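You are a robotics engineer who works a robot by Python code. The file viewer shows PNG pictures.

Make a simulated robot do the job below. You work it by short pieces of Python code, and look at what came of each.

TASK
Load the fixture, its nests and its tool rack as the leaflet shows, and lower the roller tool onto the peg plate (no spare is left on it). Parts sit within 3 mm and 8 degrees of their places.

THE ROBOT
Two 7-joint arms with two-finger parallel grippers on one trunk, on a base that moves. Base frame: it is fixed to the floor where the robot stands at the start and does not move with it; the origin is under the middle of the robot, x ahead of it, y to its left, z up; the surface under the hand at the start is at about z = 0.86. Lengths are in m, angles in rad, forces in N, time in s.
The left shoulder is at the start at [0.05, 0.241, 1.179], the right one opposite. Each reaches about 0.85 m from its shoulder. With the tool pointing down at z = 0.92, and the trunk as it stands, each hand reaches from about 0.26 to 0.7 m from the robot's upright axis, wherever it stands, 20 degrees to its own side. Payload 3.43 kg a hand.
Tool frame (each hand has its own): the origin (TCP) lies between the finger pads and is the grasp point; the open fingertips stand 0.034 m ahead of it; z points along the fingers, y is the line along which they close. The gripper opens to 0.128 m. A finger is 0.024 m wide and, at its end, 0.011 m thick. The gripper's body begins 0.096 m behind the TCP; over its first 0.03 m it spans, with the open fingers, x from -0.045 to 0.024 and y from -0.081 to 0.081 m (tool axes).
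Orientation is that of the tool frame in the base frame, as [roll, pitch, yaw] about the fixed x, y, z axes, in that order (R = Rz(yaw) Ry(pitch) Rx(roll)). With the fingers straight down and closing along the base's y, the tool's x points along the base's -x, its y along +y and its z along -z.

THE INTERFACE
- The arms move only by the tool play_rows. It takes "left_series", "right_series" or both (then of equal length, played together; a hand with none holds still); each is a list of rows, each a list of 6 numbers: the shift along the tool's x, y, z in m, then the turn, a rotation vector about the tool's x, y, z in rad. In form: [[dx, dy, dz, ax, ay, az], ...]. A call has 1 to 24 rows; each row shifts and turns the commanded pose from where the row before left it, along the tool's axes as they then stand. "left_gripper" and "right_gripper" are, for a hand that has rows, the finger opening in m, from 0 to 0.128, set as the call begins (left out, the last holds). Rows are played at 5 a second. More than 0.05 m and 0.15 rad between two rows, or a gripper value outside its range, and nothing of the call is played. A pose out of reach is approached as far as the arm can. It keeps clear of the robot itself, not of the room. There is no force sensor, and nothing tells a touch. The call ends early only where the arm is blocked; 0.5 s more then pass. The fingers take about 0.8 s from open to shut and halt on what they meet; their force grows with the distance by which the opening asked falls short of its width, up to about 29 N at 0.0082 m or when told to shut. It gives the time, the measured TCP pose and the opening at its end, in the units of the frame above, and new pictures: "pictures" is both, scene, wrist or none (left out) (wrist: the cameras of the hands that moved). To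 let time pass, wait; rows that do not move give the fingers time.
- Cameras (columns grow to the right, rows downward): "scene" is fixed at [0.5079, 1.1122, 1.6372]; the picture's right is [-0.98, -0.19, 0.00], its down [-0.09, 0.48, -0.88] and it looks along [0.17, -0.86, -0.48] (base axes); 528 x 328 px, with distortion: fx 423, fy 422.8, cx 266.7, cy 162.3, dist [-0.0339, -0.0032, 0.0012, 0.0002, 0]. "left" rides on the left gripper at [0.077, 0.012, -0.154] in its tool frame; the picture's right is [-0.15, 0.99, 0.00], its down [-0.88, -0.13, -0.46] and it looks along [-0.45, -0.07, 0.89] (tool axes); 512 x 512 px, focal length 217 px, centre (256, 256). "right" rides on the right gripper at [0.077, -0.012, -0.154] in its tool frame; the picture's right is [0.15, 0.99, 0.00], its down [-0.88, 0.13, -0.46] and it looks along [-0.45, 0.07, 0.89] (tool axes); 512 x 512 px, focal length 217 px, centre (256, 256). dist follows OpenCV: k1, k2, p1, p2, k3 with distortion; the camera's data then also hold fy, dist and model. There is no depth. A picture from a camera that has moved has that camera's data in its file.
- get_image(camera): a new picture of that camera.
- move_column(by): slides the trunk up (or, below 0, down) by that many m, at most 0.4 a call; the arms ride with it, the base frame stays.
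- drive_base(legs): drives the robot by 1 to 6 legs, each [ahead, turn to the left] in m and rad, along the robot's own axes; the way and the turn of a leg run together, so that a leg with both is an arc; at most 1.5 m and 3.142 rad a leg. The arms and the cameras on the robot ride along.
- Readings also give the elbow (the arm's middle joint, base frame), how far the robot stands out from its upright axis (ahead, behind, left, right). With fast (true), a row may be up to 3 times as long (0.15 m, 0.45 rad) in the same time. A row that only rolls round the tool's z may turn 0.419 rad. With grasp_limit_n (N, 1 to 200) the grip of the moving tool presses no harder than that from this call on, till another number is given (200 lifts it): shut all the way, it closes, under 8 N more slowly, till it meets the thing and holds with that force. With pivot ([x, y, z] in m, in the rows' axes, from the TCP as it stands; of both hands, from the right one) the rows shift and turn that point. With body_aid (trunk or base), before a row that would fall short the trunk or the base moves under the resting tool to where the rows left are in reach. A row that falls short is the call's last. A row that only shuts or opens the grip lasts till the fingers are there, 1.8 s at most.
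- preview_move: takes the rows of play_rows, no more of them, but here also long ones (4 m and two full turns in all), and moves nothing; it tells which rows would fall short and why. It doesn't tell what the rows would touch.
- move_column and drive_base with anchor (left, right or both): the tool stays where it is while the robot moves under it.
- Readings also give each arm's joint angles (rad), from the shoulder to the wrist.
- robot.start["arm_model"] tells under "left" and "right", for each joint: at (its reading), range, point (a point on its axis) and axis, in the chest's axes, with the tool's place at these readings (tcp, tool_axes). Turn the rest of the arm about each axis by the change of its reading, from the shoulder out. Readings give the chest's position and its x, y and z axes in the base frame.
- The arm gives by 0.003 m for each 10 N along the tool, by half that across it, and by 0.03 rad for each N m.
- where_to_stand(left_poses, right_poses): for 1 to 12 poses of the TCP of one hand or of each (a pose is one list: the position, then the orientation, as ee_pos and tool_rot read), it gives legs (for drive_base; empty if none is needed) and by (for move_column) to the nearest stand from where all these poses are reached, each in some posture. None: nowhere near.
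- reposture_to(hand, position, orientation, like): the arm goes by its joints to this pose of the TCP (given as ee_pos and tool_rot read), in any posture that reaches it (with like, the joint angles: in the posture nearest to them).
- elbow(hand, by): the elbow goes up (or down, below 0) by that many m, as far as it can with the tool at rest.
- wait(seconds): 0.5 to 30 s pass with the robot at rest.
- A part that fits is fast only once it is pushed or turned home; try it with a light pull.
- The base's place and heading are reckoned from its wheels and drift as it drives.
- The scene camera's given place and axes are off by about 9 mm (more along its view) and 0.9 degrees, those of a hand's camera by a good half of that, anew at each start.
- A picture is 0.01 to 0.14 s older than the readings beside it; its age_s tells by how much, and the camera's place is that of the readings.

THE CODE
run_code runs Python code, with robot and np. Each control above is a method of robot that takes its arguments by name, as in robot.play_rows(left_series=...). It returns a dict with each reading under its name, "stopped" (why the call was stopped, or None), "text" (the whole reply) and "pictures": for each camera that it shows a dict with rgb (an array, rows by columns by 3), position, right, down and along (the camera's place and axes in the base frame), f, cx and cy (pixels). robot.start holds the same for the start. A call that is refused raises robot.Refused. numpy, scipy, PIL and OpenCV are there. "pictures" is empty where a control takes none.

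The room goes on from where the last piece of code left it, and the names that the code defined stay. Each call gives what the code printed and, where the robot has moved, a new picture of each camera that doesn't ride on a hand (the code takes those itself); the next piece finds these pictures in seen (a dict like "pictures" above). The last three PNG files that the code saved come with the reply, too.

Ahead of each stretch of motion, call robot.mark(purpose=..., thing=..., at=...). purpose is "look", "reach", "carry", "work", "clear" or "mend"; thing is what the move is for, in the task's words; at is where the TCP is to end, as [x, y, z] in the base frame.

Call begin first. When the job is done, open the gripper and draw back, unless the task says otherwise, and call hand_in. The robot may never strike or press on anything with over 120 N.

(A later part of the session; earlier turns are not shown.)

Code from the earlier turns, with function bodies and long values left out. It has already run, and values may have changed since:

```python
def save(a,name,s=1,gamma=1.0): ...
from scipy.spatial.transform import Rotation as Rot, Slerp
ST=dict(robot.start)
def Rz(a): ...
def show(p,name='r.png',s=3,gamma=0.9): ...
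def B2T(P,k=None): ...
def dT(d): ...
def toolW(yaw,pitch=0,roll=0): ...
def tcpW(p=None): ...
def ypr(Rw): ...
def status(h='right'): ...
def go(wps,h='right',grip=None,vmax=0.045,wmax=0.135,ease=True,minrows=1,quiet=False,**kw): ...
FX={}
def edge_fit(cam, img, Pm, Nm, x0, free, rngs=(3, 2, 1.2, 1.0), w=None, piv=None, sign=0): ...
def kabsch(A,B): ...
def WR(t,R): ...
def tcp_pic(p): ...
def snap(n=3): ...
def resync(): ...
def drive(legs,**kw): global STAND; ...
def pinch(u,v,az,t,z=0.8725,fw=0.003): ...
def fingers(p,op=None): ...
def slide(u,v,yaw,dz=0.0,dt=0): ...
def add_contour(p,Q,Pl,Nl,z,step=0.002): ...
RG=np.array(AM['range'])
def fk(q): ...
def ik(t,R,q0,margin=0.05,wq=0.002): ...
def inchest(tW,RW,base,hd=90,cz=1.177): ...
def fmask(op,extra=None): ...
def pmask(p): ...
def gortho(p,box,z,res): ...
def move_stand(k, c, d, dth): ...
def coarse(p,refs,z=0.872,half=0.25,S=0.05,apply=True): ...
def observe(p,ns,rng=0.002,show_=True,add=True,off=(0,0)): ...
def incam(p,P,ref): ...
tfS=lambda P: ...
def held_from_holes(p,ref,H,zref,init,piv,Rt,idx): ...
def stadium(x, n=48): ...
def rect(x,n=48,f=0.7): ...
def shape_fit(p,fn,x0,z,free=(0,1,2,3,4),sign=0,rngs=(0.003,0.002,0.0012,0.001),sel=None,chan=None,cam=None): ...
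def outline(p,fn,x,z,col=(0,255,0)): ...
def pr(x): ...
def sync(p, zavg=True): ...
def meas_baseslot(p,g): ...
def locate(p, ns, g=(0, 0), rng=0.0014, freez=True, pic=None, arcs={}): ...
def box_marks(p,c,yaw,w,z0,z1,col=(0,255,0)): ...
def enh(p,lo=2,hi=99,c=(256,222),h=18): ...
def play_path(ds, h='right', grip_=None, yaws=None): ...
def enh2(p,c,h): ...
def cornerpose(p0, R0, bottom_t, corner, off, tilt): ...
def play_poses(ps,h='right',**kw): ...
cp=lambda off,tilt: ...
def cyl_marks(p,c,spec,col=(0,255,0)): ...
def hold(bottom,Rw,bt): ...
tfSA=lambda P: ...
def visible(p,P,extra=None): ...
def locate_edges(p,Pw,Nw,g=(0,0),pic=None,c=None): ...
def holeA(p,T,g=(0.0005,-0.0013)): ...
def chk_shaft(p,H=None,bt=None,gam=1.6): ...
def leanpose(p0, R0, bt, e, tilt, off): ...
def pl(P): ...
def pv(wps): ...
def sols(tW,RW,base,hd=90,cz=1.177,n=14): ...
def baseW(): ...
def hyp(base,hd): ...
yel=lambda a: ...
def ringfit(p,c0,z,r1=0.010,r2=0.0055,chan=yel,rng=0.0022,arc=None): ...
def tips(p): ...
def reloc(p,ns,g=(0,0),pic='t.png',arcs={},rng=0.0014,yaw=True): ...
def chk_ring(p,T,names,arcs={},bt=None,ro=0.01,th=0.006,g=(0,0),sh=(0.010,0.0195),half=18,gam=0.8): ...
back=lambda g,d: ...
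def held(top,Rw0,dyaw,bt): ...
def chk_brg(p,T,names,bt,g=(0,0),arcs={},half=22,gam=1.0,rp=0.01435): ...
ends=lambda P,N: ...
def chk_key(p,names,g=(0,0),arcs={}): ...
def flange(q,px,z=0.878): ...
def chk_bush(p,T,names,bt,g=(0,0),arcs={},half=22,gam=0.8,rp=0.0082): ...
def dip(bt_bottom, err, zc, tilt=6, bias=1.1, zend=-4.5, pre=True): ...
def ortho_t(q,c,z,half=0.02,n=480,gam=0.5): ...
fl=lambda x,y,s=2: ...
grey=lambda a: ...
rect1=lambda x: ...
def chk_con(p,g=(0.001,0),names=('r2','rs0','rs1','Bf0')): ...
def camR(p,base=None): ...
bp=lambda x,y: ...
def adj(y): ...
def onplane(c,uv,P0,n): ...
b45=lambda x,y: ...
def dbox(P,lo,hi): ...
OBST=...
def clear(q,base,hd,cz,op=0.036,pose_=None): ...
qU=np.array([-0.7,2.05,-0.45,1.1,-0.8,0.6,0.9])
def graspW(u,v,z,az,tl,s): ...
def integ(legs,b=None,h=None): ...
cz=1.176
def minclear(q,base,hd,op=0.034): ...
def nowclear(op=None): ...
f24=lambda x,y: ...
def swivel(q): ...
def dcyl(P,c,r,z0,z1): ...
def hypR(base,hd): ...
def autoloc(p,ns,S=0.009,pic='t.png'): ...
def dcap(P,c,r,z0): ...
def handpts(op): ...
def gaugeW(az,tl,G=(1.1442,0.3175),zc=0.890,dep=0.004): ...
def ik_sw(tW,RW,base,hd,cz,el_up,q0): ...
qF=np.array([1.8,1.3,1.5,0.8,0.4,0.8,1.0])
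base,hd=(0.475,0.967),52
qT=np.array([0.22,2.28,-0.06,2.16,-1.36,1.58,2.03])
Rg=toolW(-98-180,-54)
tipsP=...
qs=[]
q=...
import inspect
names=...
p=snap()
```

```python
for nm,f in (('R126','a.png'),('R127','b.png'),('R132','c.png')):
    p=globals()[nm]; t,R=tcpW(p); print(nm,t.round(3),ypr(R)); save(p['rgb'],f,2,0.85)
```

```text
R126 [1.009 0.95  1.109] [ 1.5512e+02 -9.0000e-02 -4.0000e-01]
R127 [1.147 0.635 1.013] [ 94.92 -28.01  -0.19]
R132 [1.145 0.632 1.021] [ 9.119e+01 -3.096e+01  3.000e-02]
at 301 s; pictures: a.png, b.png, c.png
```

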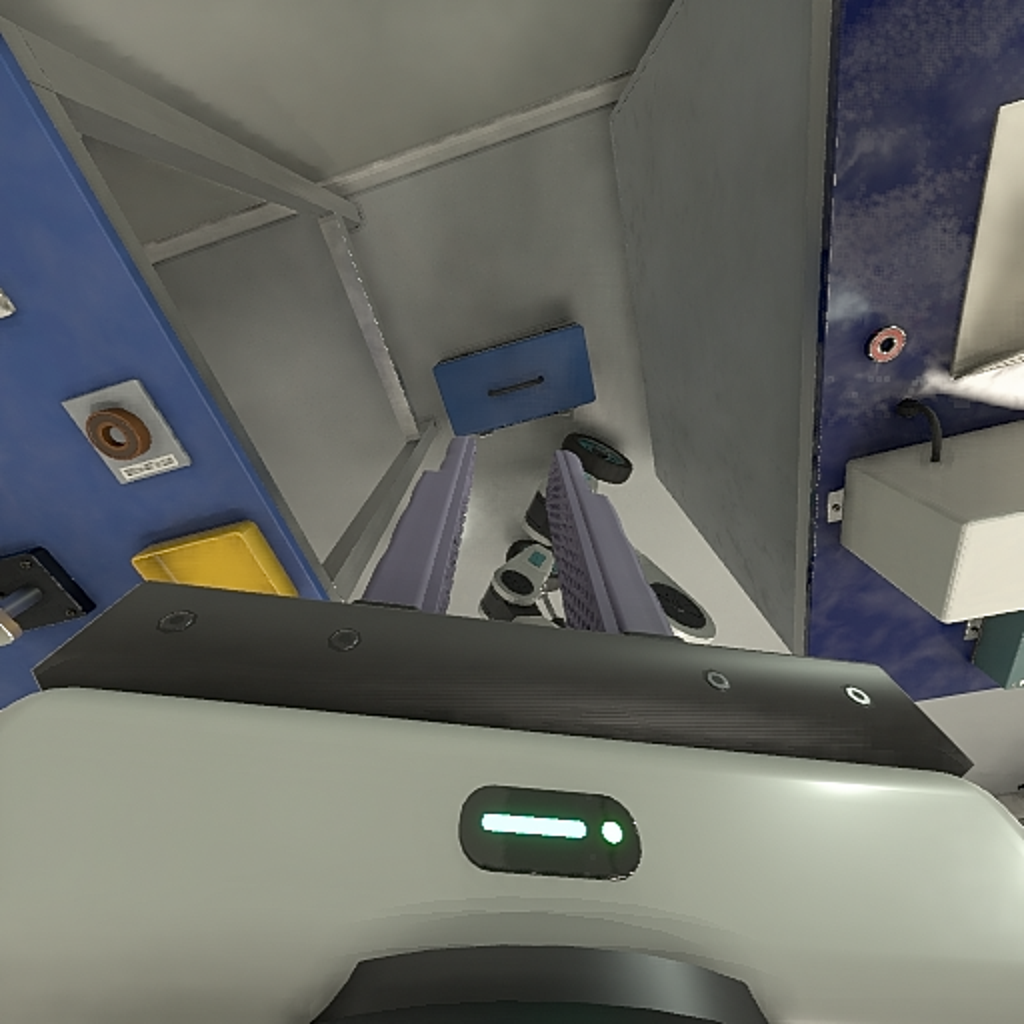

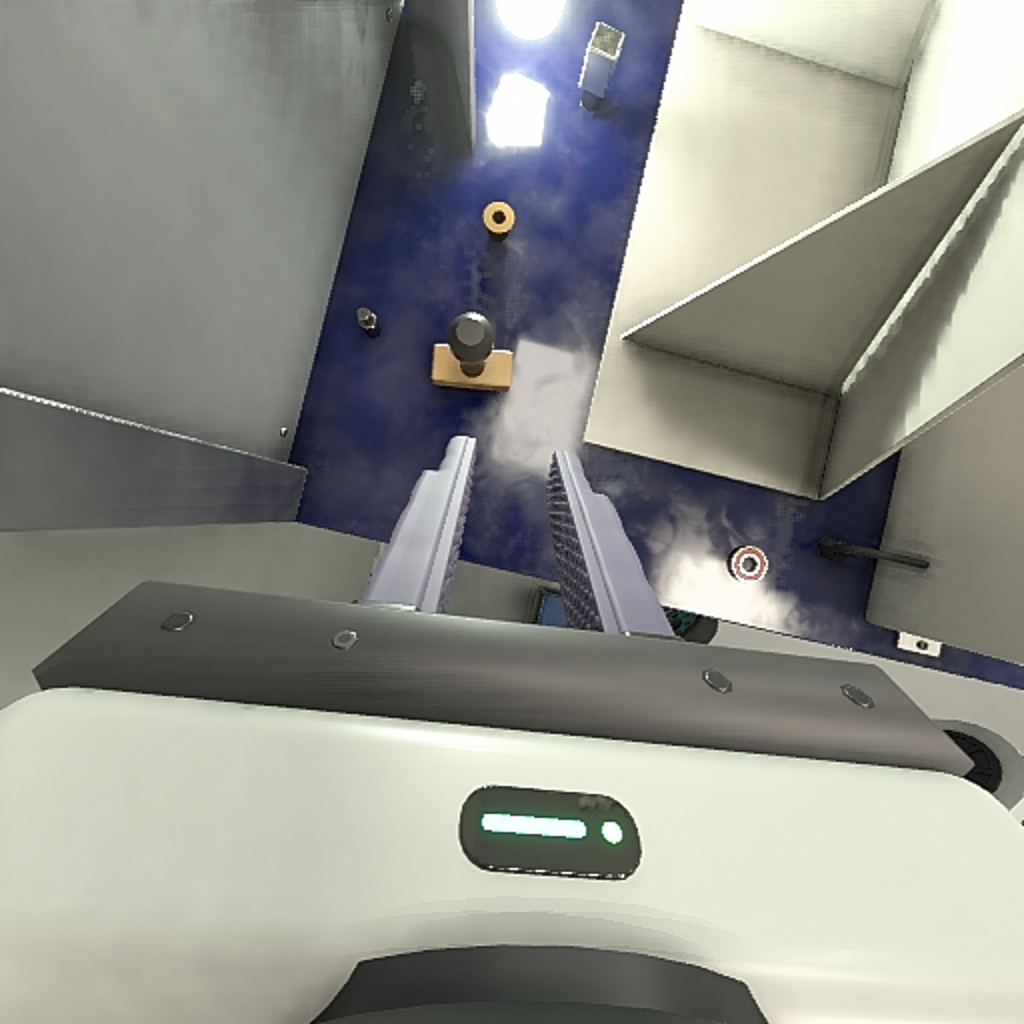

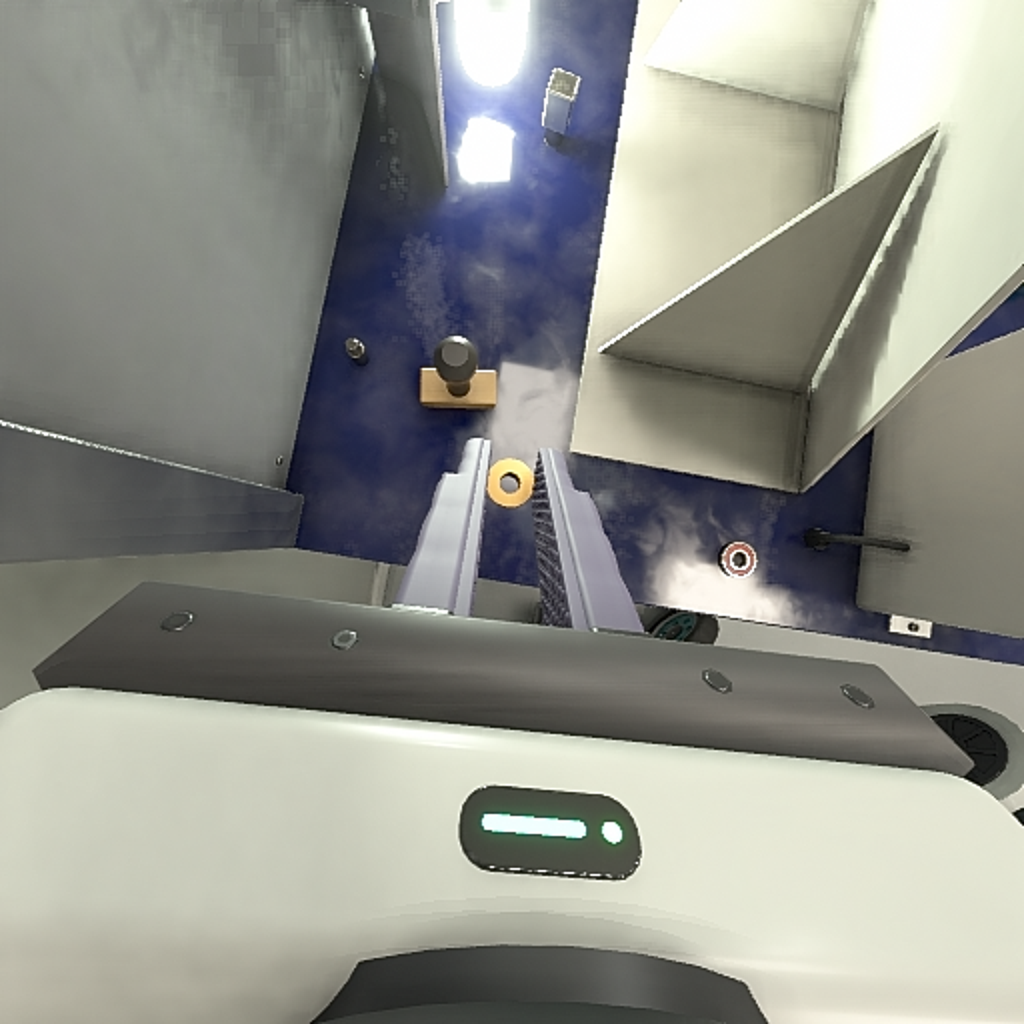

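```python
base=(0.475,0.968); hd=50
Rg=toolW(-278,-54)
tipsP=[(1.12,0.70,1.04),(1.15,0.60,1.0),(1.156,0.45,0.972),(1.152,0.378,0.935),(1.1478,0.343,0.908),(1.1445,0.3195,0.891)]
def evalpath(tipsP,Rs,sw,q0,base=base,hd=hd,op=0.027,cz=cz):
    q=np.array(q0,float)
    for tp,R in zip(tipsP,Rs):
        t=np.array(tp)-R@[0,0,0.034]; q,e=ik_sw(t,R,base,hd,cz,sw,q); res,el=clear(q,base,hd,cz,op)
        print('  ',np.round(tp,3),'e',round(e,4),'sw',round(swivel(q)),'q',q.round(2),{k:v for k,v in res.items() if v[0]<0.04})
for sw in (80,100,120,140):
    print(sw); evalpath(tipsP,[Rg]*6,sw,[-0.7,2.4,-1.0,1.5,-0.8,0.8,1.5])
print('fwd'); evalpath(tipsP,[Rg]*6,172,[1.7,0.01,1.64,1.58,0.54,1.11,1.3])
```

```text
80
   [1.12 0.7  1.04] e 0.0002 sw 73 q [-0.5   2.49 -0.43  1.55 -1.15  1.52  2.43] {}
   [1.15 0.6  1.  ] e 0.0 sw 80 q [-0.56  2.36 -0.63  1.41 -1.2   1.3   2.3 ] {}
   [1.156 0.45  0.972] e 0.0 sw 80 q [-0.42  2.1  -0.9   1.18 -1.32  1.13  2.11] {'wall': (0.037, 'body')}
   [1.152 0.378 0.935] e 0.0 sw 80 q [-0.38  1.91 -0.98  0.96 -1.35  1.04  2.  ] {'leaf': (0.034, 'fore'), 'strut': (0.037, 'body'), 'lamp': (0.038, 'fing')}
   [1.148 0.343 0.908] e 0.0 sw 80 q [-0.42  1.79 -0.97  0.8  -1.35  1.    1.93] {'leaf': (0.002, 'fore'), 'strut': (0.025, 'body'), 'lamp': (0.012, 'fing')}
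   [1.144 0.32  0.891] e 0.0 sw 80 q [-0.56  1.69 -0.84  0.66 -1.33  0.98  1.86] {'leaf': (-0.014, 'fore'), 'strut': (0.022, 'body'), 'lamp': (0.004, 'fing')}
100
   [1.12 0.7  1.04] e 0.0008 sw 73 q [-0.51  2.49 -0.43  1.55 -1.15  1.52  2.43] {}
   [1.15 0.6  1.  ] e 0.0003 sw 95 q [-0.7   2.49 -0.74  1.41 -0.97  1.15  2.21] {}
   [1.156 0.45  0.972] e 0.0 sw 100 q [-0.69  2.22 -0.97  1.18 -0.98  0.95  2.01] {'wall': (0.037, 'body')}
   [1.152 0.378 0.935] e 0.0 sw 100 q [-0.73  2.   -0.97  0.96 -1.    0.89  1.92] {'strut': (0.037, 'body'), 'lamp': (0.038, 'fing')}
   [1.148 0.343 0.908] e 0.0 sw 100 q [-0.84  1.87 -0.88  0.8  -0.99  0.88  1.86] {'leaf': (0.016, 'fore'), 'strut': (0.025, 'body'), 'lamp': (0.012, 'fing')}
   [1.144 0.32  0.891] e 0.0 sw 100 q [-1.04  1.77 -0.69  0.66 -0.97  0.88  1.8 ] {'leaf': (-0.002, 'fore'), 'strut': (0.022, 'body'), 'lamp': (0.004, 'fing')}
120
   [1.12 0.7  1.04] e 0.0013 sw 74 q [-0.51  2.49 -0.43  1.54 -1.14  1.52  2.43] {}
   [1.15 0.6  1.  ] e 0.0012 sw 95 q [-0.7   2.49 -0.74  1.4  -0.96  1.15  2.21] {}
   [1.156 0.45  0.972] e 0.0 sw 120 q [-0.94  2.32 -1.06  1.18 -0.58  0.81  1.83] {'wall': (0.037, 'body')}
   [1.152 0.378 0.935] e 0.0 sw 120 q [-1.02  2.09 -1.03  0.96 -0.59  0.78  1.77] {'strut': (0.037, 'body'), 'lamp': (0.038, 'fing')}
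   [1.148 0.343 0.908] e 0.0006 sw 115 q [-1.07  1.93 -0.9   0.81 -0.69  0.8   1.77] {'leaf': (0.025, 'fore'), 'strut': (0.024, 'body'), 'lamp': (0.012, 'fing')}
   [1.144 0.32  0.891] e 0.0026 sw 107 q [-1.07  1.81 -0.77  0.7  -0.85  0.82  1.79] {'leaf': (0.002, 'fore'), 'strut': (0.02, 'body'), 'lamp': (0.006, 'fing')}
140
   [1.12 0.7  1.04] e 0.0019 sw 74 q [-0.51  2.49 -0.43  1.54 -1.14  1.52  2.43] {}
   [1.15 0.6  1.  ] e 0.0023 sw 96 q [-0.71  2.49 -0.74  1.4  -0.95  1.15  2.2 ] {'post': (0.039, 'body')}
   [1.156 0.45  0.972] e 0.0004 sw 131 q [-1.07  2.37 -1.13  1.18 -0.33  0.76  1.7 ] {'wall': (0.037, 'body')}
   [1.152 0.378 0.935] e 0.0011 sw 124 q [-1.07  2.11 -1.05  0.97 -0.49  0.75  1.73] {'strut': (0.036, 'body'), 'lamp': (0.038, 'fing')}
   [1.148 0.343 0.908] e 0.0025 sw 117 q [-1.07  1.95 -0.93  0.83 -0.66  0.77  1.77] {'leaf': (0.026, 'fore'), 'strut': (0.023, 'body'), 'lamp': (0.013, 'fing')}
   [1.144 0.32  0.891] e 0.0048 sw 110 q [-1.07  1.84 -0.82  0.73 -0.8   0.79  1.78] {'leaf': (0.003, 'fore'), 'strut': (0.018, 'body'), 'lamp': (0.007, 'fing')}
fwd
   [1.12 0.7  1.04] e 0.0 sw 172 q [ 1.7  -0.03  1.64  1.55  0.54  1.13  1.31] {}
   [1.15 0.6  1.  ] e 0.0 sw 172 q [1.63 0.26 1.68 1.41 0.6  0.98 1.26] {}
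   [1.156 0.45  0.972] e 0.0 sw 172 q [1.58 0.66 1.73 1.18 0.66 0.83 1.15] {'wall': (0.037, 'body')}
   [1.152 0.378 0.935] e 0.0 sw 172 q [1.46 0.89 1.85 0.96 0.65 0.79 1.18] {'strut': (0.037, 'body'), 'lamp': (0.038, 'fing')}
   [1.148 0.343 0.908] e 0.0 sw 172 q [1.34 1.01 1.97 0.8  0.62 0.79 1.24] {'strut': (0.025, 'body'), 'lamp': (0.012, 'fing')}
   [1.144 0.32  0.891] e 0.0 sw 172 q [1.21 1.1  2.1  0.66 0.58 0.8  1.29] {'leaf': (0.035, 'fore'), 'strut': (0.022, 'body'), 'lamp': (0.004, 'fing')}
at 301 s; pictures: none, as the robot has not moved
```

```python
import itertools
out=[]
for tl,az,hd_,cz_,sw in itertools.product((50,54,58,62),(-98,-92),(40,50,57),(0.98,1.08,1.176,1.228),(80,100)):
    R=toolW(az-180,-tl); d=np.array([np.cos(np.radians(az)),np.sin(np.radians(az)),0])
    t=np.array([1.1442,0.3175,0.891])-0.002*d-R@[0,0,0.034]
    q,e=ik_sw(t,R,base,hd_,cz_,sw,np.array([-0.7,1.8,-0.9,0.8,-1.0,0.9,1.8]))
    if e>0.001: continue
    res,el=clear(q,base,hd_,cz_,0.027); m=min(v[0] for k,v in res.items() if k!='lamp')
    out.append((m,tl,az,hd_,cz_,sw,q.round(2),{k:v for k,v in res.items() if v[0]<0.03}))
out.sort(key=lambda x:-x[0])
for o in out[:12]: print(o)
print(ST['chest position'],ST['trunk travel left (down, up)'])
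```

```text
(0.019, 58, -98, 50, 0.98, 100, array([-0.38,  2.1 , -1.34,  0.82, -0.92,  0.99,  1.6 ]), {'leaf': (0.02, 'fore'), 'strut': (0.019, 'body'), 'lamp': (0.006, 'fing'), 'stamp': (0.029, 'wrist')})
(0.019, 58, -98, 57, 0.98, 100, array([-0.07,  2.04, -1.69,  0.78, -0.91,  0.96,  1.55]), {'leaf': (0.027, 'fore'), 'strut': (0.019, 'body'), 'lamp': (0.006, 'fing'), 'stamp': (0.029, 'wrist')})
(0.019, 58, -98, 57, 1.08, 100, array([-0.1 ,  1.87, -1.65,  0.79, -1.02,  0.88,  1.75]), {'leaf': (0.02, 'fore'), 'strut': (0.019, 'body'), 'lamp': (0.006, 'fing'), 'stamp': (0.029, 'wrist')})
(0.018, 54, -98, 57, 0.98, 100, array([-0.02,  2.03, -1.74,  0.71, -0.79,  0.99,  1.44]), {'leaf': (0.018, 'fore'), 'strut': (0.022, 'body'), 'lamp': (0.004, 'fing')})
(0.016, 58, -98, 57, 1.176, 100, array([-0.27,  1.62, -1.48,  0.6 , -1.06,  0.87,  1.84]), {'leaf': (0.016, 'fore'), 'strut': (0.019, 'body'), 'lamp': (0.006, 'fing'), 'stamp': (0.029, 'wrist')})
(0.015, 58, -98, 57, 1.228, 100, array([-0.06,  1.4 , -1.67,  0.32, -1.02,  0.92,  1.78]), {'leaf': (0.015, 'fore'), 'strut': (0.019, 'body'), 'lamp': (0.006, 'fing'), 'stamp': (0.029, 'wrist')})
(0.014, 58, -98, 50, 1.08, 100, array([-0.56,  1.95, -1.16,  0.83, -1.02,  0.91,  1.8 ]), {'leaf': (0.014, 'fore'), 'strut': (0.019, 'body'), 'lamp': (0.006, 'fing'), 'stamp': (0.029, 'wrist')})
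(0.014, 62, -98, 40, 0.98, 100, array([-0.73,  2.23, -0.92,  0.84, -1.01,  1.06,  1.72]), {'leaf': (0.02, 'fore'), 'strut': (0.017, 'body'), 'lamp': (0.007, 'fing'), 'stamp': (0.014, 'wrist')})
(0.014, 62, -98, 40, 1.08, 100, array([-0.99,  2.12, -0.69,  0.82, -1.09,  1.  ,  1.9 ]), {'leaf': (0.015, 'fore'), 'strut': (0.017, 'body'), 'lamp': (0.007, 'fing'), 'stamp': (0.014, 'wrist')})
(0.014, 62, -98, 50, 0.98, 100, array([-0.41,  2.11, -1.3 ,  0.87, -1.03,  0.98,  1.71]), {'strut': (0.017, 'body'), 'lamp': (0.007, 'fing'), 'stamp': (0.014, 'wrist')})
(0.014, 62, -98, 50, 1.08, 100, array([-0.62,  1.95, -1.1 ,  0.85, -1.13,  0.93,  1.9 ]), {'leaf': (0.024, 'fore'), 'strut': (0.017, 'body'), 'lamp': (0.007, 'fing'), 'stamp': (0.014, 'wrist')})
(0.014, 62, -98, 50, 1.228, 100, array([ 0.77,  1.32, -2.49,  0.36, -1.16,  0.98,  1.92]), {'leaf': (0.018, 'fore'), 'strut': (0.017, 'body'), 'lamp': (0.006, 'fing'), 'stamp': (0.014, 'wrist')})
[0.0183, -0.1762, 1.1755] [-0.346, 0.055]
at 301 s; pictures: none, as the robot has not moved
```

```python
out=[]
for tl,hd_,cz_,sw in itertools.product((55,58),(50,57,63),(1.05,1.11,1.176),(110,130,150)):
    az=-98; R=toolW(az-180,-tl); d=np.array([np.cos(np.radians(az)),np.sin(np.radians(az)),0])
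    t=np.array([1.1442,0.3175,0.891])-0.002*d-R@[0,0,0.034]
    q,e=ik_sw(t,R,base,hd_,cz_,sw,np.array([-0.7,1.8,-0.9,0.8,-1.0,0.9,1.8]))
    if e>0.001: continue
    res,el=clear(q,base,hd_,cz_,0.027)
    out.append((res['leaf'][0],tl,hd_,cz_,round(swivel(q)),q.round(2),{k:v for k,v in res.items() if v[0]<0.03}))
out.sort(key=lambda x:-x[0])
for o in out: print(o)
```

```text
(0.059, 58, 63, 1.05, 150, array([-0.69,  1.76, -1.94,  0.72,  0.12,  0.76,  1.26]), {'strut': (0.019, 'body'), 'lamp': (0.006, 'fing'), 'stamp': (0.029, 'wrist')})
(0.057, 58, 57, 1.05, 150, array([-1.06,  1.92, -1.56,  0.8 ,  0.1 ,  0.75,  1.28]), {'strut': (0.019, 'body'), 'lamp': (0.006, 'fing'), 'stamp': (0.029, 'wrist')})
(0.051, 58, 63, 1.11, 148, array([-1.07,  1.67, -1.49,  0.66,  0.01,  0.73,  1.4 ]), {'strut': (0.019, 'body'), 'lamp': (0.006, 'fing'), 'stamp': (0.029, 'wrist')})
(0.049, 55, 63, 1.05, 150, array([-0.53,  1.75, -2.1 ,  0.67,  0.2 ,  0.8 ,  1.18]), {'strut': (0.021, 'body'), 'lamp': (0.005, 'fing')})
(0.048, 55, 57, 1.05, 150, array([-0.99,  1.9 , -1.63,  0.77,  0.19,  0.79,  1.21]), {'strut': (0.021, 'body'), 'lamp': (0.005, 'fing')})
(0.048, 58, 63, 1.05, 130, array([-0.18,  1.82, -2.1 ,  0.72, -0.34,  0.77,  1.43]), {'strut': (0.019, 'body'), 'lamp': (0.006, 'fing'), 'stamp': (0.029, 'wrist')})
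(0.047, 58, 50, 1.05, 140, array([-1.07,  2.09, -1.35,  0.85, -0.14,  0.77,  1.42]), {'strut': (0.019, 'body'), 'lamp': (0.006, 'fing'), 'stamp': (0.029, 'wrist')})
(0.045, 58, 57, 1.05, 130, array([-0.67,  1.92, -1.6 ,  0.8 , -0.36,  0.77,  1.48]), {'strut': (0.019, 'body'), 'lamp': (0.006, 'fing'), 'stamp': (0.029, 'wrist')})
(0.044, 58, 57, 1.11, 137, array([-1.07,  1.84, -1.31,  0.76, -0.25,  0.72,  1.53]), {'strut': (0.019, 'body'), 'lamp': (0.006, 'fing'), 'stamp': (0.029, 'wrist')})
(0.043, 55, 63, 1.11, 150, array([-0.97,  1.66, -1.64,  0.63,  0.15,  0.76,  1.29]), {'strut': (0.021, 'body'), 'lamp': (0.005, 'fing')})
(0.043, 58, 63, 1.11, 130, array([-0.19,  1.69, -2.07,  0.66, -0.39,  0.75,  1.54]), {'strut': (0.019, 'body'), 'lamp': (0.006, 'fing'), 'stamp': (0.029, 'wrist')})
(0.04, 55, 50, 1.05, 143, array([-1.07,  2.07, -1.41,  0.82,  0.01,  0.8 ,  1.31]), {'strut': (0.021, 'body'), 'lamp': (0.005, 'fing')})
(0.04, 58, 50, 1.05, 130, array([-0.93,  2.07, -1.31,  0.85, -0.37,  0.79,  1.53]), {'strut': (0.019, 'body'), 'lamp': (0.006, 'fing'), 'stamp': (0.029, 'wrist')})
(0.04, 58, 57, 1.11, 130, array([-0.91,  1.82, -1.35,  0.75, -0.42,  0.74,  1.6 ]), {'strut': (0.019, 'body'), 'lamp': (0.006, 'fing'), 'stamp': (0.029, 'wrist')})
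(0.039, 55, 63, 1.05, 130, array([-0.08,  1.82, -2.21,  0.67, -0.25,  0.81,  1.34]), {'strut': (0.021, 'body'), 'lamp': (0.005, 'fing')})
(0.037, 55, 57, 1.11, 140, array([-1.07,  1.83, -1.37,  0.73, -0.08,  0.74,  1.4 ]), {'strut': (0.021, 'body'), 'lamp': (0.005, 'fing')})
(0.036, 55, 57, 1.05, 130, array([-0.6 ,  1.91, -1.67,  0.77, -0.27,  0.79,  1.39]), {'strut': (0.021, 'body'), 'lamp': (0.005, 'fing')})
(0.036, 58, 63, 1.05, 110, array([ 0.19,  1.88, -2.14,  0.72, -0.77,  0.84,  1.58]), {'strut': (0.019, 'body'), 'lamp': (0.006, 'fing'), 'stamp': (0.029, 'wrist')})
(0.035, 58, 63, 1.176, 130, array([-0.56,  1.51, -1.69,  0.48, -0.44,  0.78,  1.63]), {'strut': (0.019, 'body'), 'lamp': (0.006, 'fing'), 'stamp': (0.029, 'wrist')})
(0.034, 55, 63, 1.11, 130, array([-0.02,  1.7 , -2.25,  0.63, -0.3 ,  0.77,  1.45]), {'strut': (0.021, 'body'), 'lamp': (0.005, 'fing')})
(0.032, 55, 50, 1.05, 130, array([-0.89,  2.06, -1.36,  0.82, -0.28,  0.81,  1.44]), {'strut': (0.021, 'body'), 'lamp': (0.005, 'fing')})
(0.032, 55, 57, 1.11, 130, array([-0.82,  1.82, -1.44,  0.73, -0.32,  0.75,  1.5 ]), {'strut': (0.021, 'body'), 'lamp': (0.005, 'fing')})
(0.032, 58, 50, 1.11, 125, array([-1.07,  1.98, -1.09,  0.81, -0.53,  0.77,  1.68]), {'strut': (0.019, 'body'), 'lamp': (0.006, 'fing'), 'stamp': (0.029, 'wrist')})
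(0.031, 55, 63, 1.176, 149, array([-0.08,  1.47, -2.49,  0.45,  0.05,  0.79,  1.43]), {'strut': (0.022, 'body'), 'lamp': (0.004, 'fing')})
(0.031, 58, 57, 1.05, 110, array([-0.28,  1.93, -1.65,  0.8 , -0.79,  0.84,  1.64]), {'strut': (0.019, 'body'), 'lamp': (0.006, 'fing'), 'stamp': (0.029, 'wrist')})
(0.031, 58, 63, 1.11, 110, array([ 0.39,  1.76, -2.32,  0.66, -0.82,  0.81,  1.68]), {'strut': (0.019, 'body'), 'lamp': (0.006, 'fing'), 'stamp': (0.029, 'wrist')})
(0.028, 55, 63, 1.05, 110, array([ 0.25,  1.88, -2.2 ,  0.67, -0.67,  0.86,  1.49]), {'leaf': (0.028, 'fore'), 'strut': (0.021, 'body'), 'lamp': (0.005, 'fing')})
(0.026, 55, 50, 1.11, 128, array([-1.07,  1.98, -1.14,  0.78, -0.37,  0.77,  1.56]), {'leaf': (0.026, 'fore'), 'strut': (0.021, 'body'), 'lamp': (0.005, 'fing')})
(0.026, 55, 63, 1.176, 130, array([-0.88,  1.5 , -1.37,  0.46, -0.34,  0.79,  1.54]), {'leaf': (0.026, 'fore'), 'strut': (0.021, 'body'), 'lamp': (0.005, 'fing')})
(0.026, 58, 57, 1.11, 110, array([-0.38,  1.81, -1.53,  0.75, -0.85,  0.82,  1.74]), {'leaf': (0.026, 'fore'), 'strut': (0.019, 'body'), 'lamp': (0.006, 'fing'), 'stamp': (0.029, 'wrist')})
(0.024, 58, 50, 1.05, 110, array([-0.64,  2.03, -1.26,  0.85, -0.8 ,  0.87,  1.69]), {'leaf': (0.024, 'fore'), 'strut': (0.019, 'body'), 'lamp': (0.006, 'fing'), 'stamp': (0.029, 'wrist')})
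(0.023, 55, 57, 1.05, 110, array([-0.23,  1.93, -1.7 ,  0.77, -0.7 ,  0.86,  1.55]), {'leaf': (0.023, 'fore'), 'strut': (0.021, 'body'), 'lamp': (0.005, 'fing')})
(0.023, 55, 63, 1.11, 110, array([ 0.45,  1.77, -2.39,  0.63, -0.72,  0.82,  1.58]), {'leaf': (0.023, 'fore'), 'strut': (0.021, 'body'), 'lamp': (0.005, 'fing')})
(0.021, 58, 57, 1.176, 110, array([-1.01,  1.64, -0.9 ,  0.61, -0.87,  0.83,  1.81]), {'leaf': (0.021, 'fore'), 'strut': (0.019, 'body'), 'lamp': (0.006, 'fing'), 'stamp': (0.029, 'wrist')})
(0.02, 58, 50, 1.11, 110, array([-0.84,  1.93, -1.06,  0.8 , -0.85,  0.85,  1.79]), {'leaf': (0.02, 'fore'), 'strut': (0.019, 'body'), 'lamp': (0.006, 'fing'), 'stamp': (0.029, 'wrist')})
(0.018, 55, 57, 1.11, 110, array([-0.31,  1.81, -1.61,  0.73, -0.75,  0.82,  1.65]), {'leaf': (0.018, 'fore'), 'strut': (0.021, 'body'), 'lamp': (0.005, 'fing')})
(0.016, 55, 50, 1.05, 110, array([-0.6 ,  2.02, -1.3 ,  0.82, -0.71,  0.88,  1.6 ]), {'leaf': (0.016, 'fore'), 'strut': (0.021, 'body'), 'lamp': (0.005, 'fing')})
(0.013, 55, 57, 1.176, 110, array([-0.73,  1.64, -1.18,  0.59, -0.79,  0.82,  1.72]), {'leaf': (0.013, 'fore'), 'strut': (0.021, 'body'), 'lamp': (0.005, 'fing')})
(0.012, 55, 50, 1.11, 110, array([-0.78,  1.93, -1.12,  0.78, -0.77,  0.84,  1.7 ]), {'leaf': (0.012, 'fore'), 'strut': (0.021, 'body'), 'lamp': (0.005, 'fing')})
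at 301 s; pictures: none, as the robot has not moved
```

```python
def minnorm(q,t,R,n=12,Wt=np.ones(7)):
    t0,R0,_=fk(q); rv=Rot.from_matrix(R@R0.T).as_rotvec(); q=np.array(q,float)
    for s in np.linspace(0,1,n+1)[1:]:
        tt=t0+(t-t0)*s; RR=Rot.from_rotvec(rv*s).as_matrix()@R0
        for it in range(3):
            a,b,_=fk(q); e=np.r_[tt-a,Rot.from_matrix(RR@b.T).as_rotvec()]
            J=np.zeros((6,7))
            for j in range(7):
                dq=np.zeros(7); dq[j]=1e-5; a2,b2,_=fk(q+dq); J[:,j]=np.r_[a2-a,Rot.from_matrix(b2@b.T).as_rotvec()]/1e-5
            q=q+Wt*(np.linalg.pinv(J*Wt,1e-4)@e)
    return q
prev=None
for i in range(126,138):
    p=globals()[f'R{i}']; q=np.array(p['q']); t,R=tcpW(p)
    s=''
    if prev is not None:
        a,b,_=fk(q); qm=minnorm(prev,a,b); s=f'minnorm sw {swivel(qm):.0f} {qm.round(2)}'
    print(i,t.round(3),ypr(R),q.round(2),round(swivel(q)),s); prev=q
```

```text
126 [1.009 0.95  1.109] [ 1.5512e+02 -9.0000e-02 -4.0000e-01] [ 0.13  1.92  0.21  1.96 -1.12  1.74  1.75] 6 
127 [1.147 0.635 1.013] [ 94.92 -28.01  -0.19] [-0.31  2.5  -0.98  1.57 -0.73  0.85  1.74] 86 minnorm sw 23 [ 0.67  2.02 -0.94  1.57 -1.66  1.57  2.04]
128 [1.187 0.496 0.98 ] [ 94.96 -27.99  -0.15] [-0.17  2.12 -1.12  1.07 -0.8   0.93  1.45] 78 minnorm sw 81 [-0.22  2.13 -1.13  1.07 -0.74  0.91  1.43]
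129 [1.191 0.456 0.93 ] [ 9.125e+01 -3.091e+01  4.000e-02] [-0.28  1.94 -1.07  0.88 -0.84  0.92  1.49] 79 minnorm sw 79 [-0.28  1.94 -1.07  0.88 -0.85  0.92  1.49]
130 [1.189 0.442 0.904] [ 9.119e+01 -3.085e+01  8.000e-02] [-0.3   1.85 -1.04  0.8  -0.86  0.91  1.47] 78 minnorm sw 78 [-0.3   1.85 -1.04  0.8  -0.86  0.91  1.47]
131 [1.189 0.442 0.901] [ 91.33 -30.97   0.11] [-0.31  1.84 -1.03  0.79 -0.87  0.91  1.48] 78 minnorm sw 78 [-0.31  1.85 -1.03  0.79 -0.87  0.91  1.48]
132 [1.145 0.632 1.021] [ 9.119e+01 -3.096e+01  3.000e-02] [-0.24  2.46 -0.92  1.55 -0.9   0.98  1.9 ] 79 minnorm sw 84 [-0.31  2.49 -0.94  1.55 -0.81  0.94  1.85]
133 [0.564 0.142 1.121] [179.36 -30.83   0.19] [ 0.22  2.28 -0.06  2.16 -1.36  1.58  2.03] 32 minnorm sw 77 [ 0.05  2.94 -0.37  2.16 -0.91  0.95  1.73]
134 [0.684 0.054 0.942] [-178.77  -31.03    0.28] [ 0.55  2.19 -1.09  2.24 -1.99  1.08  2.  ] 38 minnorm sw 40 [ 0.49  2.21 -1.07  2.24 -1.98  1.04  2.02]
135 [0.687 0.052 0.933] [-178.85  -30.95    0.25] [ 0.55  2.18 -1.12  2.23 -2.02  1.05  2.02] 39 minnorm sw 39 [ 0.54  2.18 -1.12  2.23 -2.02  1.05  2.02]
136 [0.674 0.052 0.96 ] [-1.7877e+02 -3.0930e+01  9.0000e-02] [ 0.57  2.24 -1.05  2.28 -1.93  1.1   1.98] 37 minnorm sw 37 [ 0.57  2.24 -1.05  2.28 -1.93  1.1   1.98]
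137 [0.674 0.052 0.96 ] [-1.7877e+02 -3.0930e+01  9.0000e-02] [ 0.57  2.24 -1.05  2.28 -1.93  1.1   1.98] 37 minnorm sw 37 [ 0.57  2.24 -1.05  2.28 -1.93  1.1   1.98]
at 301 s; pictures: none, as the robot has not moved
```

```python
def simpath(tipsP,Rs,q,base,hd,cz=cz,op=0.027,pr=True):
    out=[]
    for tp,R in zip(tipsP,Rs):
        t=np.array(tp)-R@[0,0,0.034]; a,b=inchest(t,R,base,hd,cz); q=minnorm(q,a,b,n=8); res,el=clear(q,base,hd,cz,op); out.append(q)
        if pr: print('  ',np.round(tp,3),'sw',round(swivel(q)),'q',q.round(2),{k:v for k,v in res.items() if v[0]<0.04})
    return out
Rg=toolW(-278,-57)
tipsP=[(1.15,0.60,1.0),(1.156,0.45,0.972),(1.152,0.378,0.935),(1.1478,0.343,0.908),(1.1445,0.3195,0.891)]
for hd_,cz_ in((58,1.176),(63,1.176),(63,1.12),(68,1.12)):
  for sw in(115,135):
    t=np.array(tipsP[0])-Rg@[0,0,0.034]; q,e=ik_sw(t,Rg,base,hd_,cz_,sw,np.array([-0.7,2.4,-1.0,1.5,-0.8,0.8,1.5])); print(hd_,cz_,sw,'e',round(e,4))
    simpath(tipsP,[Rg]*5,q,base,hd_,cz_)
```

```text
58 1.176 115 e 0.0002
   [1.15 0.6  1.  ] sw 112 q [-0.78  2.49 -1.02  1.47 -0.77  0.96  2.13] {}
   [1.156 0.45  0.972] sw 114 q [-0.71  2.14 -1.23  1.19 -0.82  0.82  1.96] {'wall': (0.037, 'body')}
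   [1.152 0.378 0.935] sw 114 q [-0.69  1.9  -1.28  0.94 -0.81  0.78  1.88] {'strut': (0.035, 'body'), 'lamp': (0.038, 'fing'), 'stamp': (0.036, 'body')}
   [1.148 0.343 0.908] sw 113 q [-0.69  1.75 -1.27  0.76 -0.82  0.79  1.82] {'leaf': (0.036, 'fore'), 'strut': (0.023, 'body'), 'lamp': (0.012, 'fing'), 'stamp': (0.033, 'body')}
   [1.144 0.32  0.891] sw 110 q [-0.68  1.62 -1.23  0.59 -0.84  0.82  1.77] {'leaf': (0.02, 'fore'), 'strut': (0.02, 'body'), 'lamp': (0.005, 'fing'), 'stamp': (0.032, 'wrist')}
58 1.176 135 e 0.0018
   [1.15 0.6  1.  ] sw 113 q [-0.79  2.49 -1.03  1.47 -0.75  0.95  2.11] {}
   [1.156 0.45  0.972] sw 115 q [-0.72  2.15 -1.23  1.19 -0.8   0.81  1.95] {'wall': (0.037, 'body')}
   [1.152 0.378 0.935] sw 115 q [-0.71  1.91 -1.28  0.94 -0.8   0.78  1.87] {'strut': (0.035, 'body'), 'lamp': (0.038, 'fing'), 'stamp': (0.036, 'body')}
   [1.148 0.343 0.908] sw 113 q [-0.71  1.75 -1.25  0.76 -0.81  0.79  1.82] {'leaf': (0.036, 'fore'), 'strut': (0.023, 'body'), 'lamp': (0.012, 'fing'), 'stamp': (0.033, 'body')}
   [1.144 0.32  0.891] sw 110 q [-0.7   1.62 -1.21  0.59 -0.84  0.82  1.77] {'leaf': (0.02, 'fore'), 'strut': (0.02, 'body'), 'lamp': (0.005, 'fing'), 'stamp': (0.032, 'wrist')}
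63 1.176 115 e 0.0
   [1.15 0.6  1.  ] sw 115 q [-0.73  2.42 -1.17  1.49 -0.74  0.9   2.09] {}
   [1.156 0.45  0.972] sw 117 q [-0.61  2.07 -1.42  1.17 -0.75  0.76  1.91] {'wall': (0.037, 'body')}
   [1.152 0.378 0.935] sw 120 q [-0.52  1.82 -1.57  0.9  -0.67  0.73  1.79] {'strut': (0.035, 'body'), 'lamp': (0.038, 'fing'), 'stamp': (0.036, 'body')}
   [1.148 0.343 0.908] sw 125 q [-0.49  1.65 -1.67  0.69 -0.55  0.74  1.69] {'strut': (0.023, 'body'), 'lamp': (0.012, 'fing'), 'stamp': (0.033, 'body')}
   [1.144 0.32  0.891] sw 132 q [-0.54  1.51 -1.74  0.48 -0.36  0.78  1.59] {'leaf': (0.033, 'fore'), 'strut': (0.02, 'body'), 'lamp': (0.005, 'fing'), 'stamp': (0.032, 'wrist')}
63 1.176 135 e 0.0005
   [1.15 0.6  1.  ] sw 131 q [-0.96  2.49 -1.23  1.49 -0.4   0.8   1.88] {}
   [1.156 0.45  0.972] sw 131 q [-0.88  2.09 -1.39  1.17 -0.42  0.69  1.73] {'wall': (0.037, 'body')}
   [1.152 0.378 0.935] sw 132 q [-0.86  1.83 -1.43  0.9  -0.41  0.69  1.67] {'strut': (0.035, 'body'), 'lamp': (0.038, 'fing'), 'stamp': (0.036, 'body')}
   [1.148 0.343 0.908] sw 130 q [-0.85  1.66 -1.4   0.69 -0.43  0.73  1.65] {'strut': (0.023, 'body'), 'lamp': (0.012, 'fing'), 'stamp': (0.033, 'body')}
   [1.144 0.32  0.891] sw 127 q [-0.83  1.51 -1.37  0.48 -0.46  0.79  1.61] {'leaf': (0.031, 'fore'), 'strut': (0.02, 'body'), 'lamp': (0.005, 'fing'), 'stamp': (0.032, 'wrist')}
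63 1.12 115 e 0.0007
   [1.15 0.6  1.  ] sw 110 q [-0.57  2.49 -1.23  1.49 -0.8   1.    2.02] {}
   [1.156 0.45  0.972] sw 111 q [-0.41  2.16 -1.53  1.19 -0.82  0.84  1.85] {'wall': (0.037, 'body')}
   [1.152 0.378 0.935] sw 114 q [-0.27  1.94 -1.74  0.96 -0.75  0.78  1.74] {'strut': (0.035, 'body'), 'lamp': (0.038, 'fing'), 'stamp': (0.036, 'body')}
   [1.148 0.343 0.908] sw 119 q [-0.17  1.8  -1.92  0.79 -0.63  0.76  1.65] {'strut': (0.023, 'body'), 'lamp': (0.012, 'fing'), 'stamp': (0.033, 'body')}
   [1.144 0.32  0.891] sw 129 q [-0.08  1.68 -2.17  0.64 -0.38  0.76  1.53] {'leaf': (0.039, 'fore'), 'strut': (0.02, 'body'), 'lamp': (0.005, 'fing'), 'stamp': (0.032, 'wrist')}
63 1.12 135 e 0.0032
   [1.15 0.6  1.  ] sw 113 q [-0.61  2.5  -1.25  1.49 -0.74  0.97  1.99] {}
   [1.156 0.45  0.972] sw 114 q [-0.45  2.16 -1.53  1.19 -0.77  0.82  1.82] {'wall': (0.037, 'body')}
   [1.152 0.378 0.935] sw 117 q [-0.32  1.94 -1.73  0.96 -0.7   0.77  1.72] {'strut': (0.035, 'body'), 'lamp': (0.038, 'fing'), 'stamp': (0.036, 'body')}
   [1.148 0.343 0.908] sw 121 q [-0.22  1.8  -1.9   0.79 -0.58  0.75  1.63] {'strut': (0.023, 'body'), 'lamp': (0.012, 'fing'), 'stamp': (0.033, 'body')}
   [1.144 0.32  0.891] sw 131 q [-0.15  1.67 -2.13  0.64 -0.35  0.75  1.52] {'leaf': (0.039, 'fore'), 'strut': (0.02, 'body'), 'lamp': (0.005, 'fing'), 'stamp': (0.032, 'wrist')}
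68 1.12 115 e 0.0
   [1.15 0.6  1.  ] sw 115 q [-0.55  2.43 -1.4   1.49 -0.72  0.92  1.96] {}
   [1.156 0.45  0.972] sw 117 q [-0.31  2.1  -1.75  1.16 -0.7   0.78  1.76] {'wall': (0.037, 'body')}
   [1.152 0.378 0.935] sw 123 q [-0.08  1.87 -2.09  0.89 -0.54  0.74  1.61] {'strut': (0.035, 'body'), 'lamp': (0.038, 'fing'), 'stamp': (0.036, 'body')}
   [1.148 0.343 0.908] sw 136 q [ 0.21  1.7  -2.59  0.69 -0.22  0.73  1.45] {'strut': (0.023, 'body'), 'lamp': (0.012, 'fing'), 'stamp': (0.033, 'body')}
   [1.144 0.32  0.891] sw 130 q [ 1.25  1.73 -3.52  0.49 -0.34  0.8   1.47] {'leaf': (0.039, 'fore'), 'strut': (0.02, 'body'), 'lamp': (0.005, 'fing'), 'stamp': (0.032, 'wrist')}
68 1.12 135 e 0.0
   [1.15 0.6  1.  ] sw 135 q [-0.85  2.47 -1.47  1.49 -0.29  0.8   1.68] {}
   [1.156 0.45  0.972] sw 135 q [-0.65  2.07 -1.72  1.16 -0.27  0.7   1.53] {'wall': (0.037, 'body')}
   [1.152 0.378 0.935] sw 140 q [-0.49  1.82 -1.96  0.89 -0.14  0.7   1.43] {'strut': (0.035, 'body'), 'lamp': (0.038, 'fing'), 'stamp': (0.036, 'body')}
   [1.148 0.343 0.908] sw 151 q [-0.42  1.63 -2.21  0.7   0.13  0.73  1.32] {'strut': (0.023, 'body'), 'lamp': (0.012, 'fing'), 'stamp': (0.033, 'body')}
   [1.144 0.32  0.891] sw 171 q [-0.61  1.45 -2.35  0.49  0.53  0.81  1.23] {'strut': (0.02, 'body'), 'lamp': (0.005, 'fing'), 'stamp': (0.032, 'wrist')}
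at 301 s; pictures: none, as the robot has not moved
```

```python
print('scene cam W',B2T([0.5079,1.1122,1.637]).round(2))
r2=FX['r2'][0]; print(r2,FX['r1'])
for az,bs,hd_ in((-0.7,(0.07,-0.15),90),(-0.7,(0.07,-0.05),90),(-0.7,(0.0,0.0),90),(-0.7,(0.0,0.2),90),(-90.7,(0.08,0.2),90),(-90.7,(0.08,0.3),90),(-90.7,(0.08,0.4),90),(89.3,(0.08,-0.35),90)):
    R=toolW(az-180,-57)
    for sw in(30,60,85):
        t=np.array([r2[0],r2[1],0.93])-R@[0,0,0.034]; q,e=ik_sw(t,R,bs,hd_,cz,sw,qT); res,el=clear(q,bs,hd_,cz,0.02)
        print(az,bs,'sw',round(swivel(q)),'e',round(e,4),q.round(2),{k:v for k,v in res.items() if v[0]<0.05})
hd=62
for tp in((1.15,0.60,1.0),(1.15,0.63,1.01),(1.14,0.67,1.03)):
    t=np.array(tp)-Rg@[0,0,0.034]; qL,e=ik_sw(t,Rg,base,hd,cz,122,np.array([-0.7,2.4,-1.0,1.5,-0.8,0.8,1.5])); print(tp,round(swivel(qL)),qL.round(2),e)
    for s in np.linspace(0,1,9):
        q=qT+(qL-qT)*s; a,b,_=fk(q); print('   ',(Rz(np.radians(hd))@a+[*base,cz]).round(3),minclear(q,base,hd))
```

```text
scene cam W [0.14 1.22 1.64]
[0.70209819 0.15631797 0.90024576] [array([0.73442011, 0.15716892, 0.9000324 ]), 0.008, 1]
-0.7 (0.07, -0.15) sw 30 e 0.0 [-0.39  1.86 -0.15  2.16 -2.38  1.69  2.43] {}
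-0.7 (0.07, -0.15) sw 60 e 0.0 [-0.57  2.3  -0.25  2.16 -2.16  1.33  2.72] {}
-0.7 (0.07, -0.15) sw 72 e 0.0003 [-0.64  2.49 -0.31  2.16 -2.09  1.16  2.83] {}
-0.7 (0.07, -0.05) sw 30 e 0.0 [ 0.64  1.92 -1.27  2.43 -2.59  1.69  2.42] {}
-0.7 (0.07, -0.05) sw 60 e 0.0 [-0.22  2.21 -0.69  2.43 -2.43  1.4   2.82] {}
-0.7 (0.07, -0.05) sw 69 e 0.0012 [-0.35  2.32 -0.65  2.43 -2.4   1.29  2.92] {}
-0.7 (0.0, 0.0) sw 30 e 0.0 [ 1.05  2.15 -1.7   2.33 -2.74  1.42  2.2 ] {}
-0.7 (0.0, 0.0) sw 60 e 0.0 [ 0.21  2.21 -1.22  2.33 -2.66  1.21  2.65] {}
-0.7 (0.0, 0.0) sw 77 e 0.0004 [-0.18  2.33 -1.05  2.33 -2.66  1.08  2.92] {}
-0.7 (0.0, 0.2) sw 61 e 0.0511 [ 0.67  2.49 -1.86  2.33 -2.78  1.    2.41] {}
-0.7 (0.0, 0.2) sw 62 e 0.051 [ 0.64  2.49 -1.85  2.33 -2.78  0.98  2.43] {}
-0.7 (0.0, 0.2) sw 64 e 0.0511 [ 0.62  2.49 -1.84  2.33 -2.78  0.97  2.44] {}
-90.7 (0.08, 0.2) sw 33 e 0.0001 [ 0.96  2.03 -1.58  1.77 -1.67  1.93  2.87] {}
-90.7 (0.08, 0.2) sw 60 e 0.0 [ 0.21  2.09 -1.22  1.77 -1.38  1.57  2.86] {}
-90.7 (0.08, 0.2) sw 85 e 0.0 [-0.33  2.24 -1.05  1.77 -1.09  1.24  2.74] {}
-90.7 (0.08, 0.3) sw 30 e 0.0 [ 1.22  2.29 -1.83  1.86 -1.9   1.91  2.71] {}
-90.7 (0.08, 0.3) sw 60 e 0.0 [ 0.57  2.22 -1.65  1.86 -1.58  1.49  2.78] {}
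-90.7 (0.08, 0.3) sw 85 e 0.0 [ 0.    2.22 -1.47  1.86 -1.32  1.14  2.74] {}
-90.7 (0.08, 0.4) sw 39 e 0.001 [ 1.16  2.49 -1.96  1.83 -2.    1.69  2.56] {}
-90.7 (0.08, 0.4) sw 60 e 0.0 [ 0.8   2.38 -1.95  1.84 -1.78  1.4   2.66] {}
-90.7 (0.08, 0.4) sw 85 e 0.0 [ 0.33  2.26 -1.88  1.84 -1.53  1.05  2.69] {}
89.3 (0.08, -0.35) sw 36 e 0.0003 [ 0.34  1.83 -0.96  1.6  -2.78 -0.18  1.37] {}
89.3 (0.08, -0.35) sw 60 e 0.0 [-0.28  2.05 -0.68  1.6  -1.82 -0.42  0.68] {}
89.3 (0.08, -0.35) sw 85 e 0.0 [-0.63  2.29 -0.7   1.6  -1.48 -0.74  0.63] {}
(1.15, 0.6, 1.0) 122 [-0.85  2.47 -1.17  1.48 -0.6   0.86  2.01] 8.797172420524733e-07
    [1.053 1.006 1.122] ('box', (0.257, 'upper'), 0.295, array([0.91, 0.77, 1.38]))
    [1.057 0.982 1.066] ('box', (0.257, 'upper'), 0.309, array([0.92, 0.79, 1.38]))
    [1.06  0.948 1.02 ] ('box', (0.257, 'upper'), 0.322, array([0.93, 0.82, 1.38]))
    [1.064 0.906 0.983] ('box', (0.257, 'upper'), 0.298, array([0.94, 0.84, 1.38]))
    [1.072 0.855 0.958] ('post', (0.226, 'cam'), 0.255, array([0.95, 0.87, 1.38]))
    [1.084 0.799 0.947] ('post', (0.178, 'cam'), 0.209, array([0.96, 0.89, 1.37]))
    [1.101 0.738 0.952] ('post', (0.134, 'body'), 0.164, array([0.96, 0.91, 1.36]))
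    [1.124 0.68  0.976] ('post', (0.079, 'body'), 0.129, array([0.97, 0.94, 1.34]))
    [1.154 0.628 1.019] ('post', (0.041, 'body'), 0.11, array([0.98, 0.96, 1.32]))
(1.15, 0.63, 1.01) 112 [-0.73  2.49 -1.09  1.5  -0.75  0.98  2.12] 0.0008776893477047606
    [1.053 1.006 1.122] ('box', (0.257, 'upper'), 0.295, array([0.91, 0.77, 1.38]))
    [1.061 0.982 1.075] ('box', (0.257, 'upper'), 0.309, array([0.92, 0.79, 1.38]))
    [1.068 0.95  1.034] ('box', (0.257, 'upper'), 0.321, array([0.92, 0.81, 1.38]))
    [1.076 0.91  1.002] ('box', (0.257, 'upper'), 0.302, array([0.93, 0.83, 1.38]))
    [1.085 0.864 0.981] ('post', (0.237, 'cam'), 0.263, array([0.94, 0.86, 1.38]))
    [1.097 0.812 0.971] ('post', (0.193, 'cam'), 0.221, array([0.95, 0.88, 1.38]))
    [1.112 0.758 0.974] ('post', (0.152, 'body'), 0.179, array([0.96, 0.9 , 1.37]))
    [1.131 0.705 0.993] ('post', (0.097, 'body'), 0.143, array([0.96, 0.93, 1.36]))
    [1.154 0.658 1.028] ('post', (0.053, 'body'), 0.119, array([0.97, 0.95, 1.34]))
(1.14, 0.67, 1.03) 96 [-0.52  2.49 -0.96  1.56 -0.98  1.2   2.28] 0.0018030733452951999
    [1.053 1.006 1.122] ('box', (0.257, 'upper'), 0.295, array([0.91, 0.77, 1.38]))
    [1.065 0.983 1.087] ('box', (0.257, 'upper'), 0.307, array([0.91, 0.78, 1.38]))
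    [1.076 0.953 1.057] ('box', (0.257, 'upper'), 0.319, array([0.92, 0.8 , 1.39]))
    [1.087 0.917 1.033] ('box', (0.257, 'upper'), 0.308, array([0.92, 0.82, 1.39]))
    [1.097 0.876 1.017] ('post', (0.238, 'fing'), 0.272, array([0.93, 0.84, 1.39]))
    [1.108 0.833 1.009] ('post', (0.196, 'fing'), 0.235, array([0.93, 0.86, 1.39]))
    [1.119 0.787 1.011] ('post', (0.158, 'fing'), 0.197, array([0.94, 0.88, 1.39]))
    [1.132 0.741 1.024] ('post', (0.126, 'fing'), 0.161, array([0.94, 0.9 , 1.38]))
    [1.145 0.698 1.048] ('post', (0.09, 'body'), 0.128, array([0.95, 0.92, 1.37]))
at 301 s; pictures: none, as the robot has not moved
```

```python
hd=62
t=np.array((1.15,0.60,1.0))-Rg@[0,0,0.034]; qL,e=ik_sw(t,Rg,base,hd,cz,120,np.array([-0.7,2.4,-1.0,1.5,-0.8,0.8,1.5]))
qn=np.array(ST['right_joint angles']); bn,hn=baseW()
def relq(a,r,z,azr,tl,sw,q0):
    R=toolW(azr-180,-tl); return ik_sw([a,-r,z],R,(0,0),0,cz,sw,q0)
def jpath(q0,q1,base,hd,n=13):
    P=np.array([Rz(np.radians(hd))@fk(q0+(q1-q0)*s)[0]+[*base,cz] for s in np.linspace(0,1,n)])
    d=P[-1]-P[0]; s=np.clip((P-P[0])@d/(d@d),0,1); dev=np.linalg.norm(P-P[0]-s[:,None]*d,axis=1).max()
    mc=min((minclear(q0+(q1-q0)*s,base,hd)[:2] for s in np.linspace(0,1,n)),key=lambda x:x[1][0])
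    return round(dev,3),round(min(P[0,2],P[-1,2])-P[:,2].min(),3),mc
for a,r,z,azr,tl in((0.16,0.56,1.12,-160,57),(0.12,0.56,1.10,-160,57),(0.2,0.54,1.10,-150,50),(0.22,0.54,1.10,-135,45),(0.12,0.54,1.08,-160,50)):
    q,e=relq(a,r,z,azr,tl,75,qT); print((a,r,z,azr,tl),'e',round(e,4),'sw',round(swivel(q)),q.round(2),'to L',jpath(q,qL,base,hd))
    print('    turn',[minclear(q,base,h)[:2] for h in(0,15,30,45)])
    # by rows from the present posture
    R=toolW(azr-180,-tl); aa,bb=inchest([a,-r,z],R,(0,0),0,cz); qm=minnorm(qn,aa,bb,n=16); print('    by rows: sw',round(swivel(qm)),qm.round(2),jpath(np.clip(qm,RG[:,0],RG[:,1]),qL,base,hd))
```

```text
(0.16, 0.56, 1.12, -160, 57) e 0.0004 sw 60 [-0.13  2.49 -0.43  1.87 -1.1   1.84  2.71] to L (np.float64(0.065), np.float64(0.021), ('post', (0.041, 'body')))
    turn [('box', (0.154, 'body')), ('strut', (0.11, 'wrist')), ('leaf', (0.034, 'body')), ('leaf', (0.079, 'fing'))]
    by rows: sw 32 [ 0.07  2.13 -0.28  1.87 -1.32  2.21  2.86] (np.float64(0.091), np.float64(0.051), ('post', (0.041, 'body')))
(0.12, 0.56, 1.1, -160, 57) e 0.0005 sw 60 [-0.04  2.49 -0.57  2.   -1.16  1.76  2.75] to L (np.float64(0.059), np.float64(0.02), ('post', (0.041, 'body')))
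    turn [('box', (0.14, 'body')), ('box', (0.094, 'fing')), ('leaf', (0.048, 'body')), ('leaf', (0.066, 'fing'))]
    by rows: sw 36 [ 0.22  2.19 -0.52  2.   -1.33  2.1   2.87] (np.float64(0.081), np.float64(0.038), ('post', (0.041, 'body')))
(0.2, 0.54, 1.1, -150, 50) e 0.0004 sw 57 [-0.14  2.49 -0.31  1.94 -1.11  1.74  2.71] to L (np.float64(0.071), np.float64(0.034), ('post', (0.041, 'body')))
    turn [('box', (0.123, 'fing')), ('box', (0.089, 'fing')), ('leaf', (0.065, 'body')), ('leaf', (0.112, 'fing'))]
    by rows: sw 26 [-0.01  2.05 -0.09  1.94 -1.36  2.17  2.87] (np.float64(0.107), np.float64(0.07), ('post', (0.041, 'body')))
(0.22, 0.54, 1.1, -135, 45) e 0.0004 sw 53 [-0.04  2.49 -0.28  2.04 -1.22  1.65  2.58] to L (np.float64(0.078), np.float64(0.039), ('post', (0.041, 'body')))
    turn [('box', (0.113, 'fing')), ('box', (0.087, 'fing')), ('leaf', (0.055, 'fing')), ('leaf', (0.133, 'fing'))]
    by rows: sw 27 [ 0.08  2.11 -0.11  2.05 -1.43  2.03  2.68] (np.float64(0.112), np.float64(0.064), ('post', (0.041, 'body')))
(0.12, 0.54, 1.08, -160, 50) e 0.0006 sw 57 [ 0.04  2.49 -0.59  2.08 -1.12  1.68  2.8 ] to L (np.float64(0.057), np.float64(0.026), ('post', (0.041, 'body')))
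    turn [('box', (0.131, 'body')), ('box', (0.07, 'fing')), ('leaf', (0.058, 'body')), ('leaf', (0.079, 'fing'))]
    by rows: sw 35 [ 0.31  2.2  -0.57  2.09 -1.28  2.    2.93] (np.float64(0.08), np.float64(0.039), ('post', (0.041, 'body')))
at 301 s; pictures: none, as the robot has not moved
```

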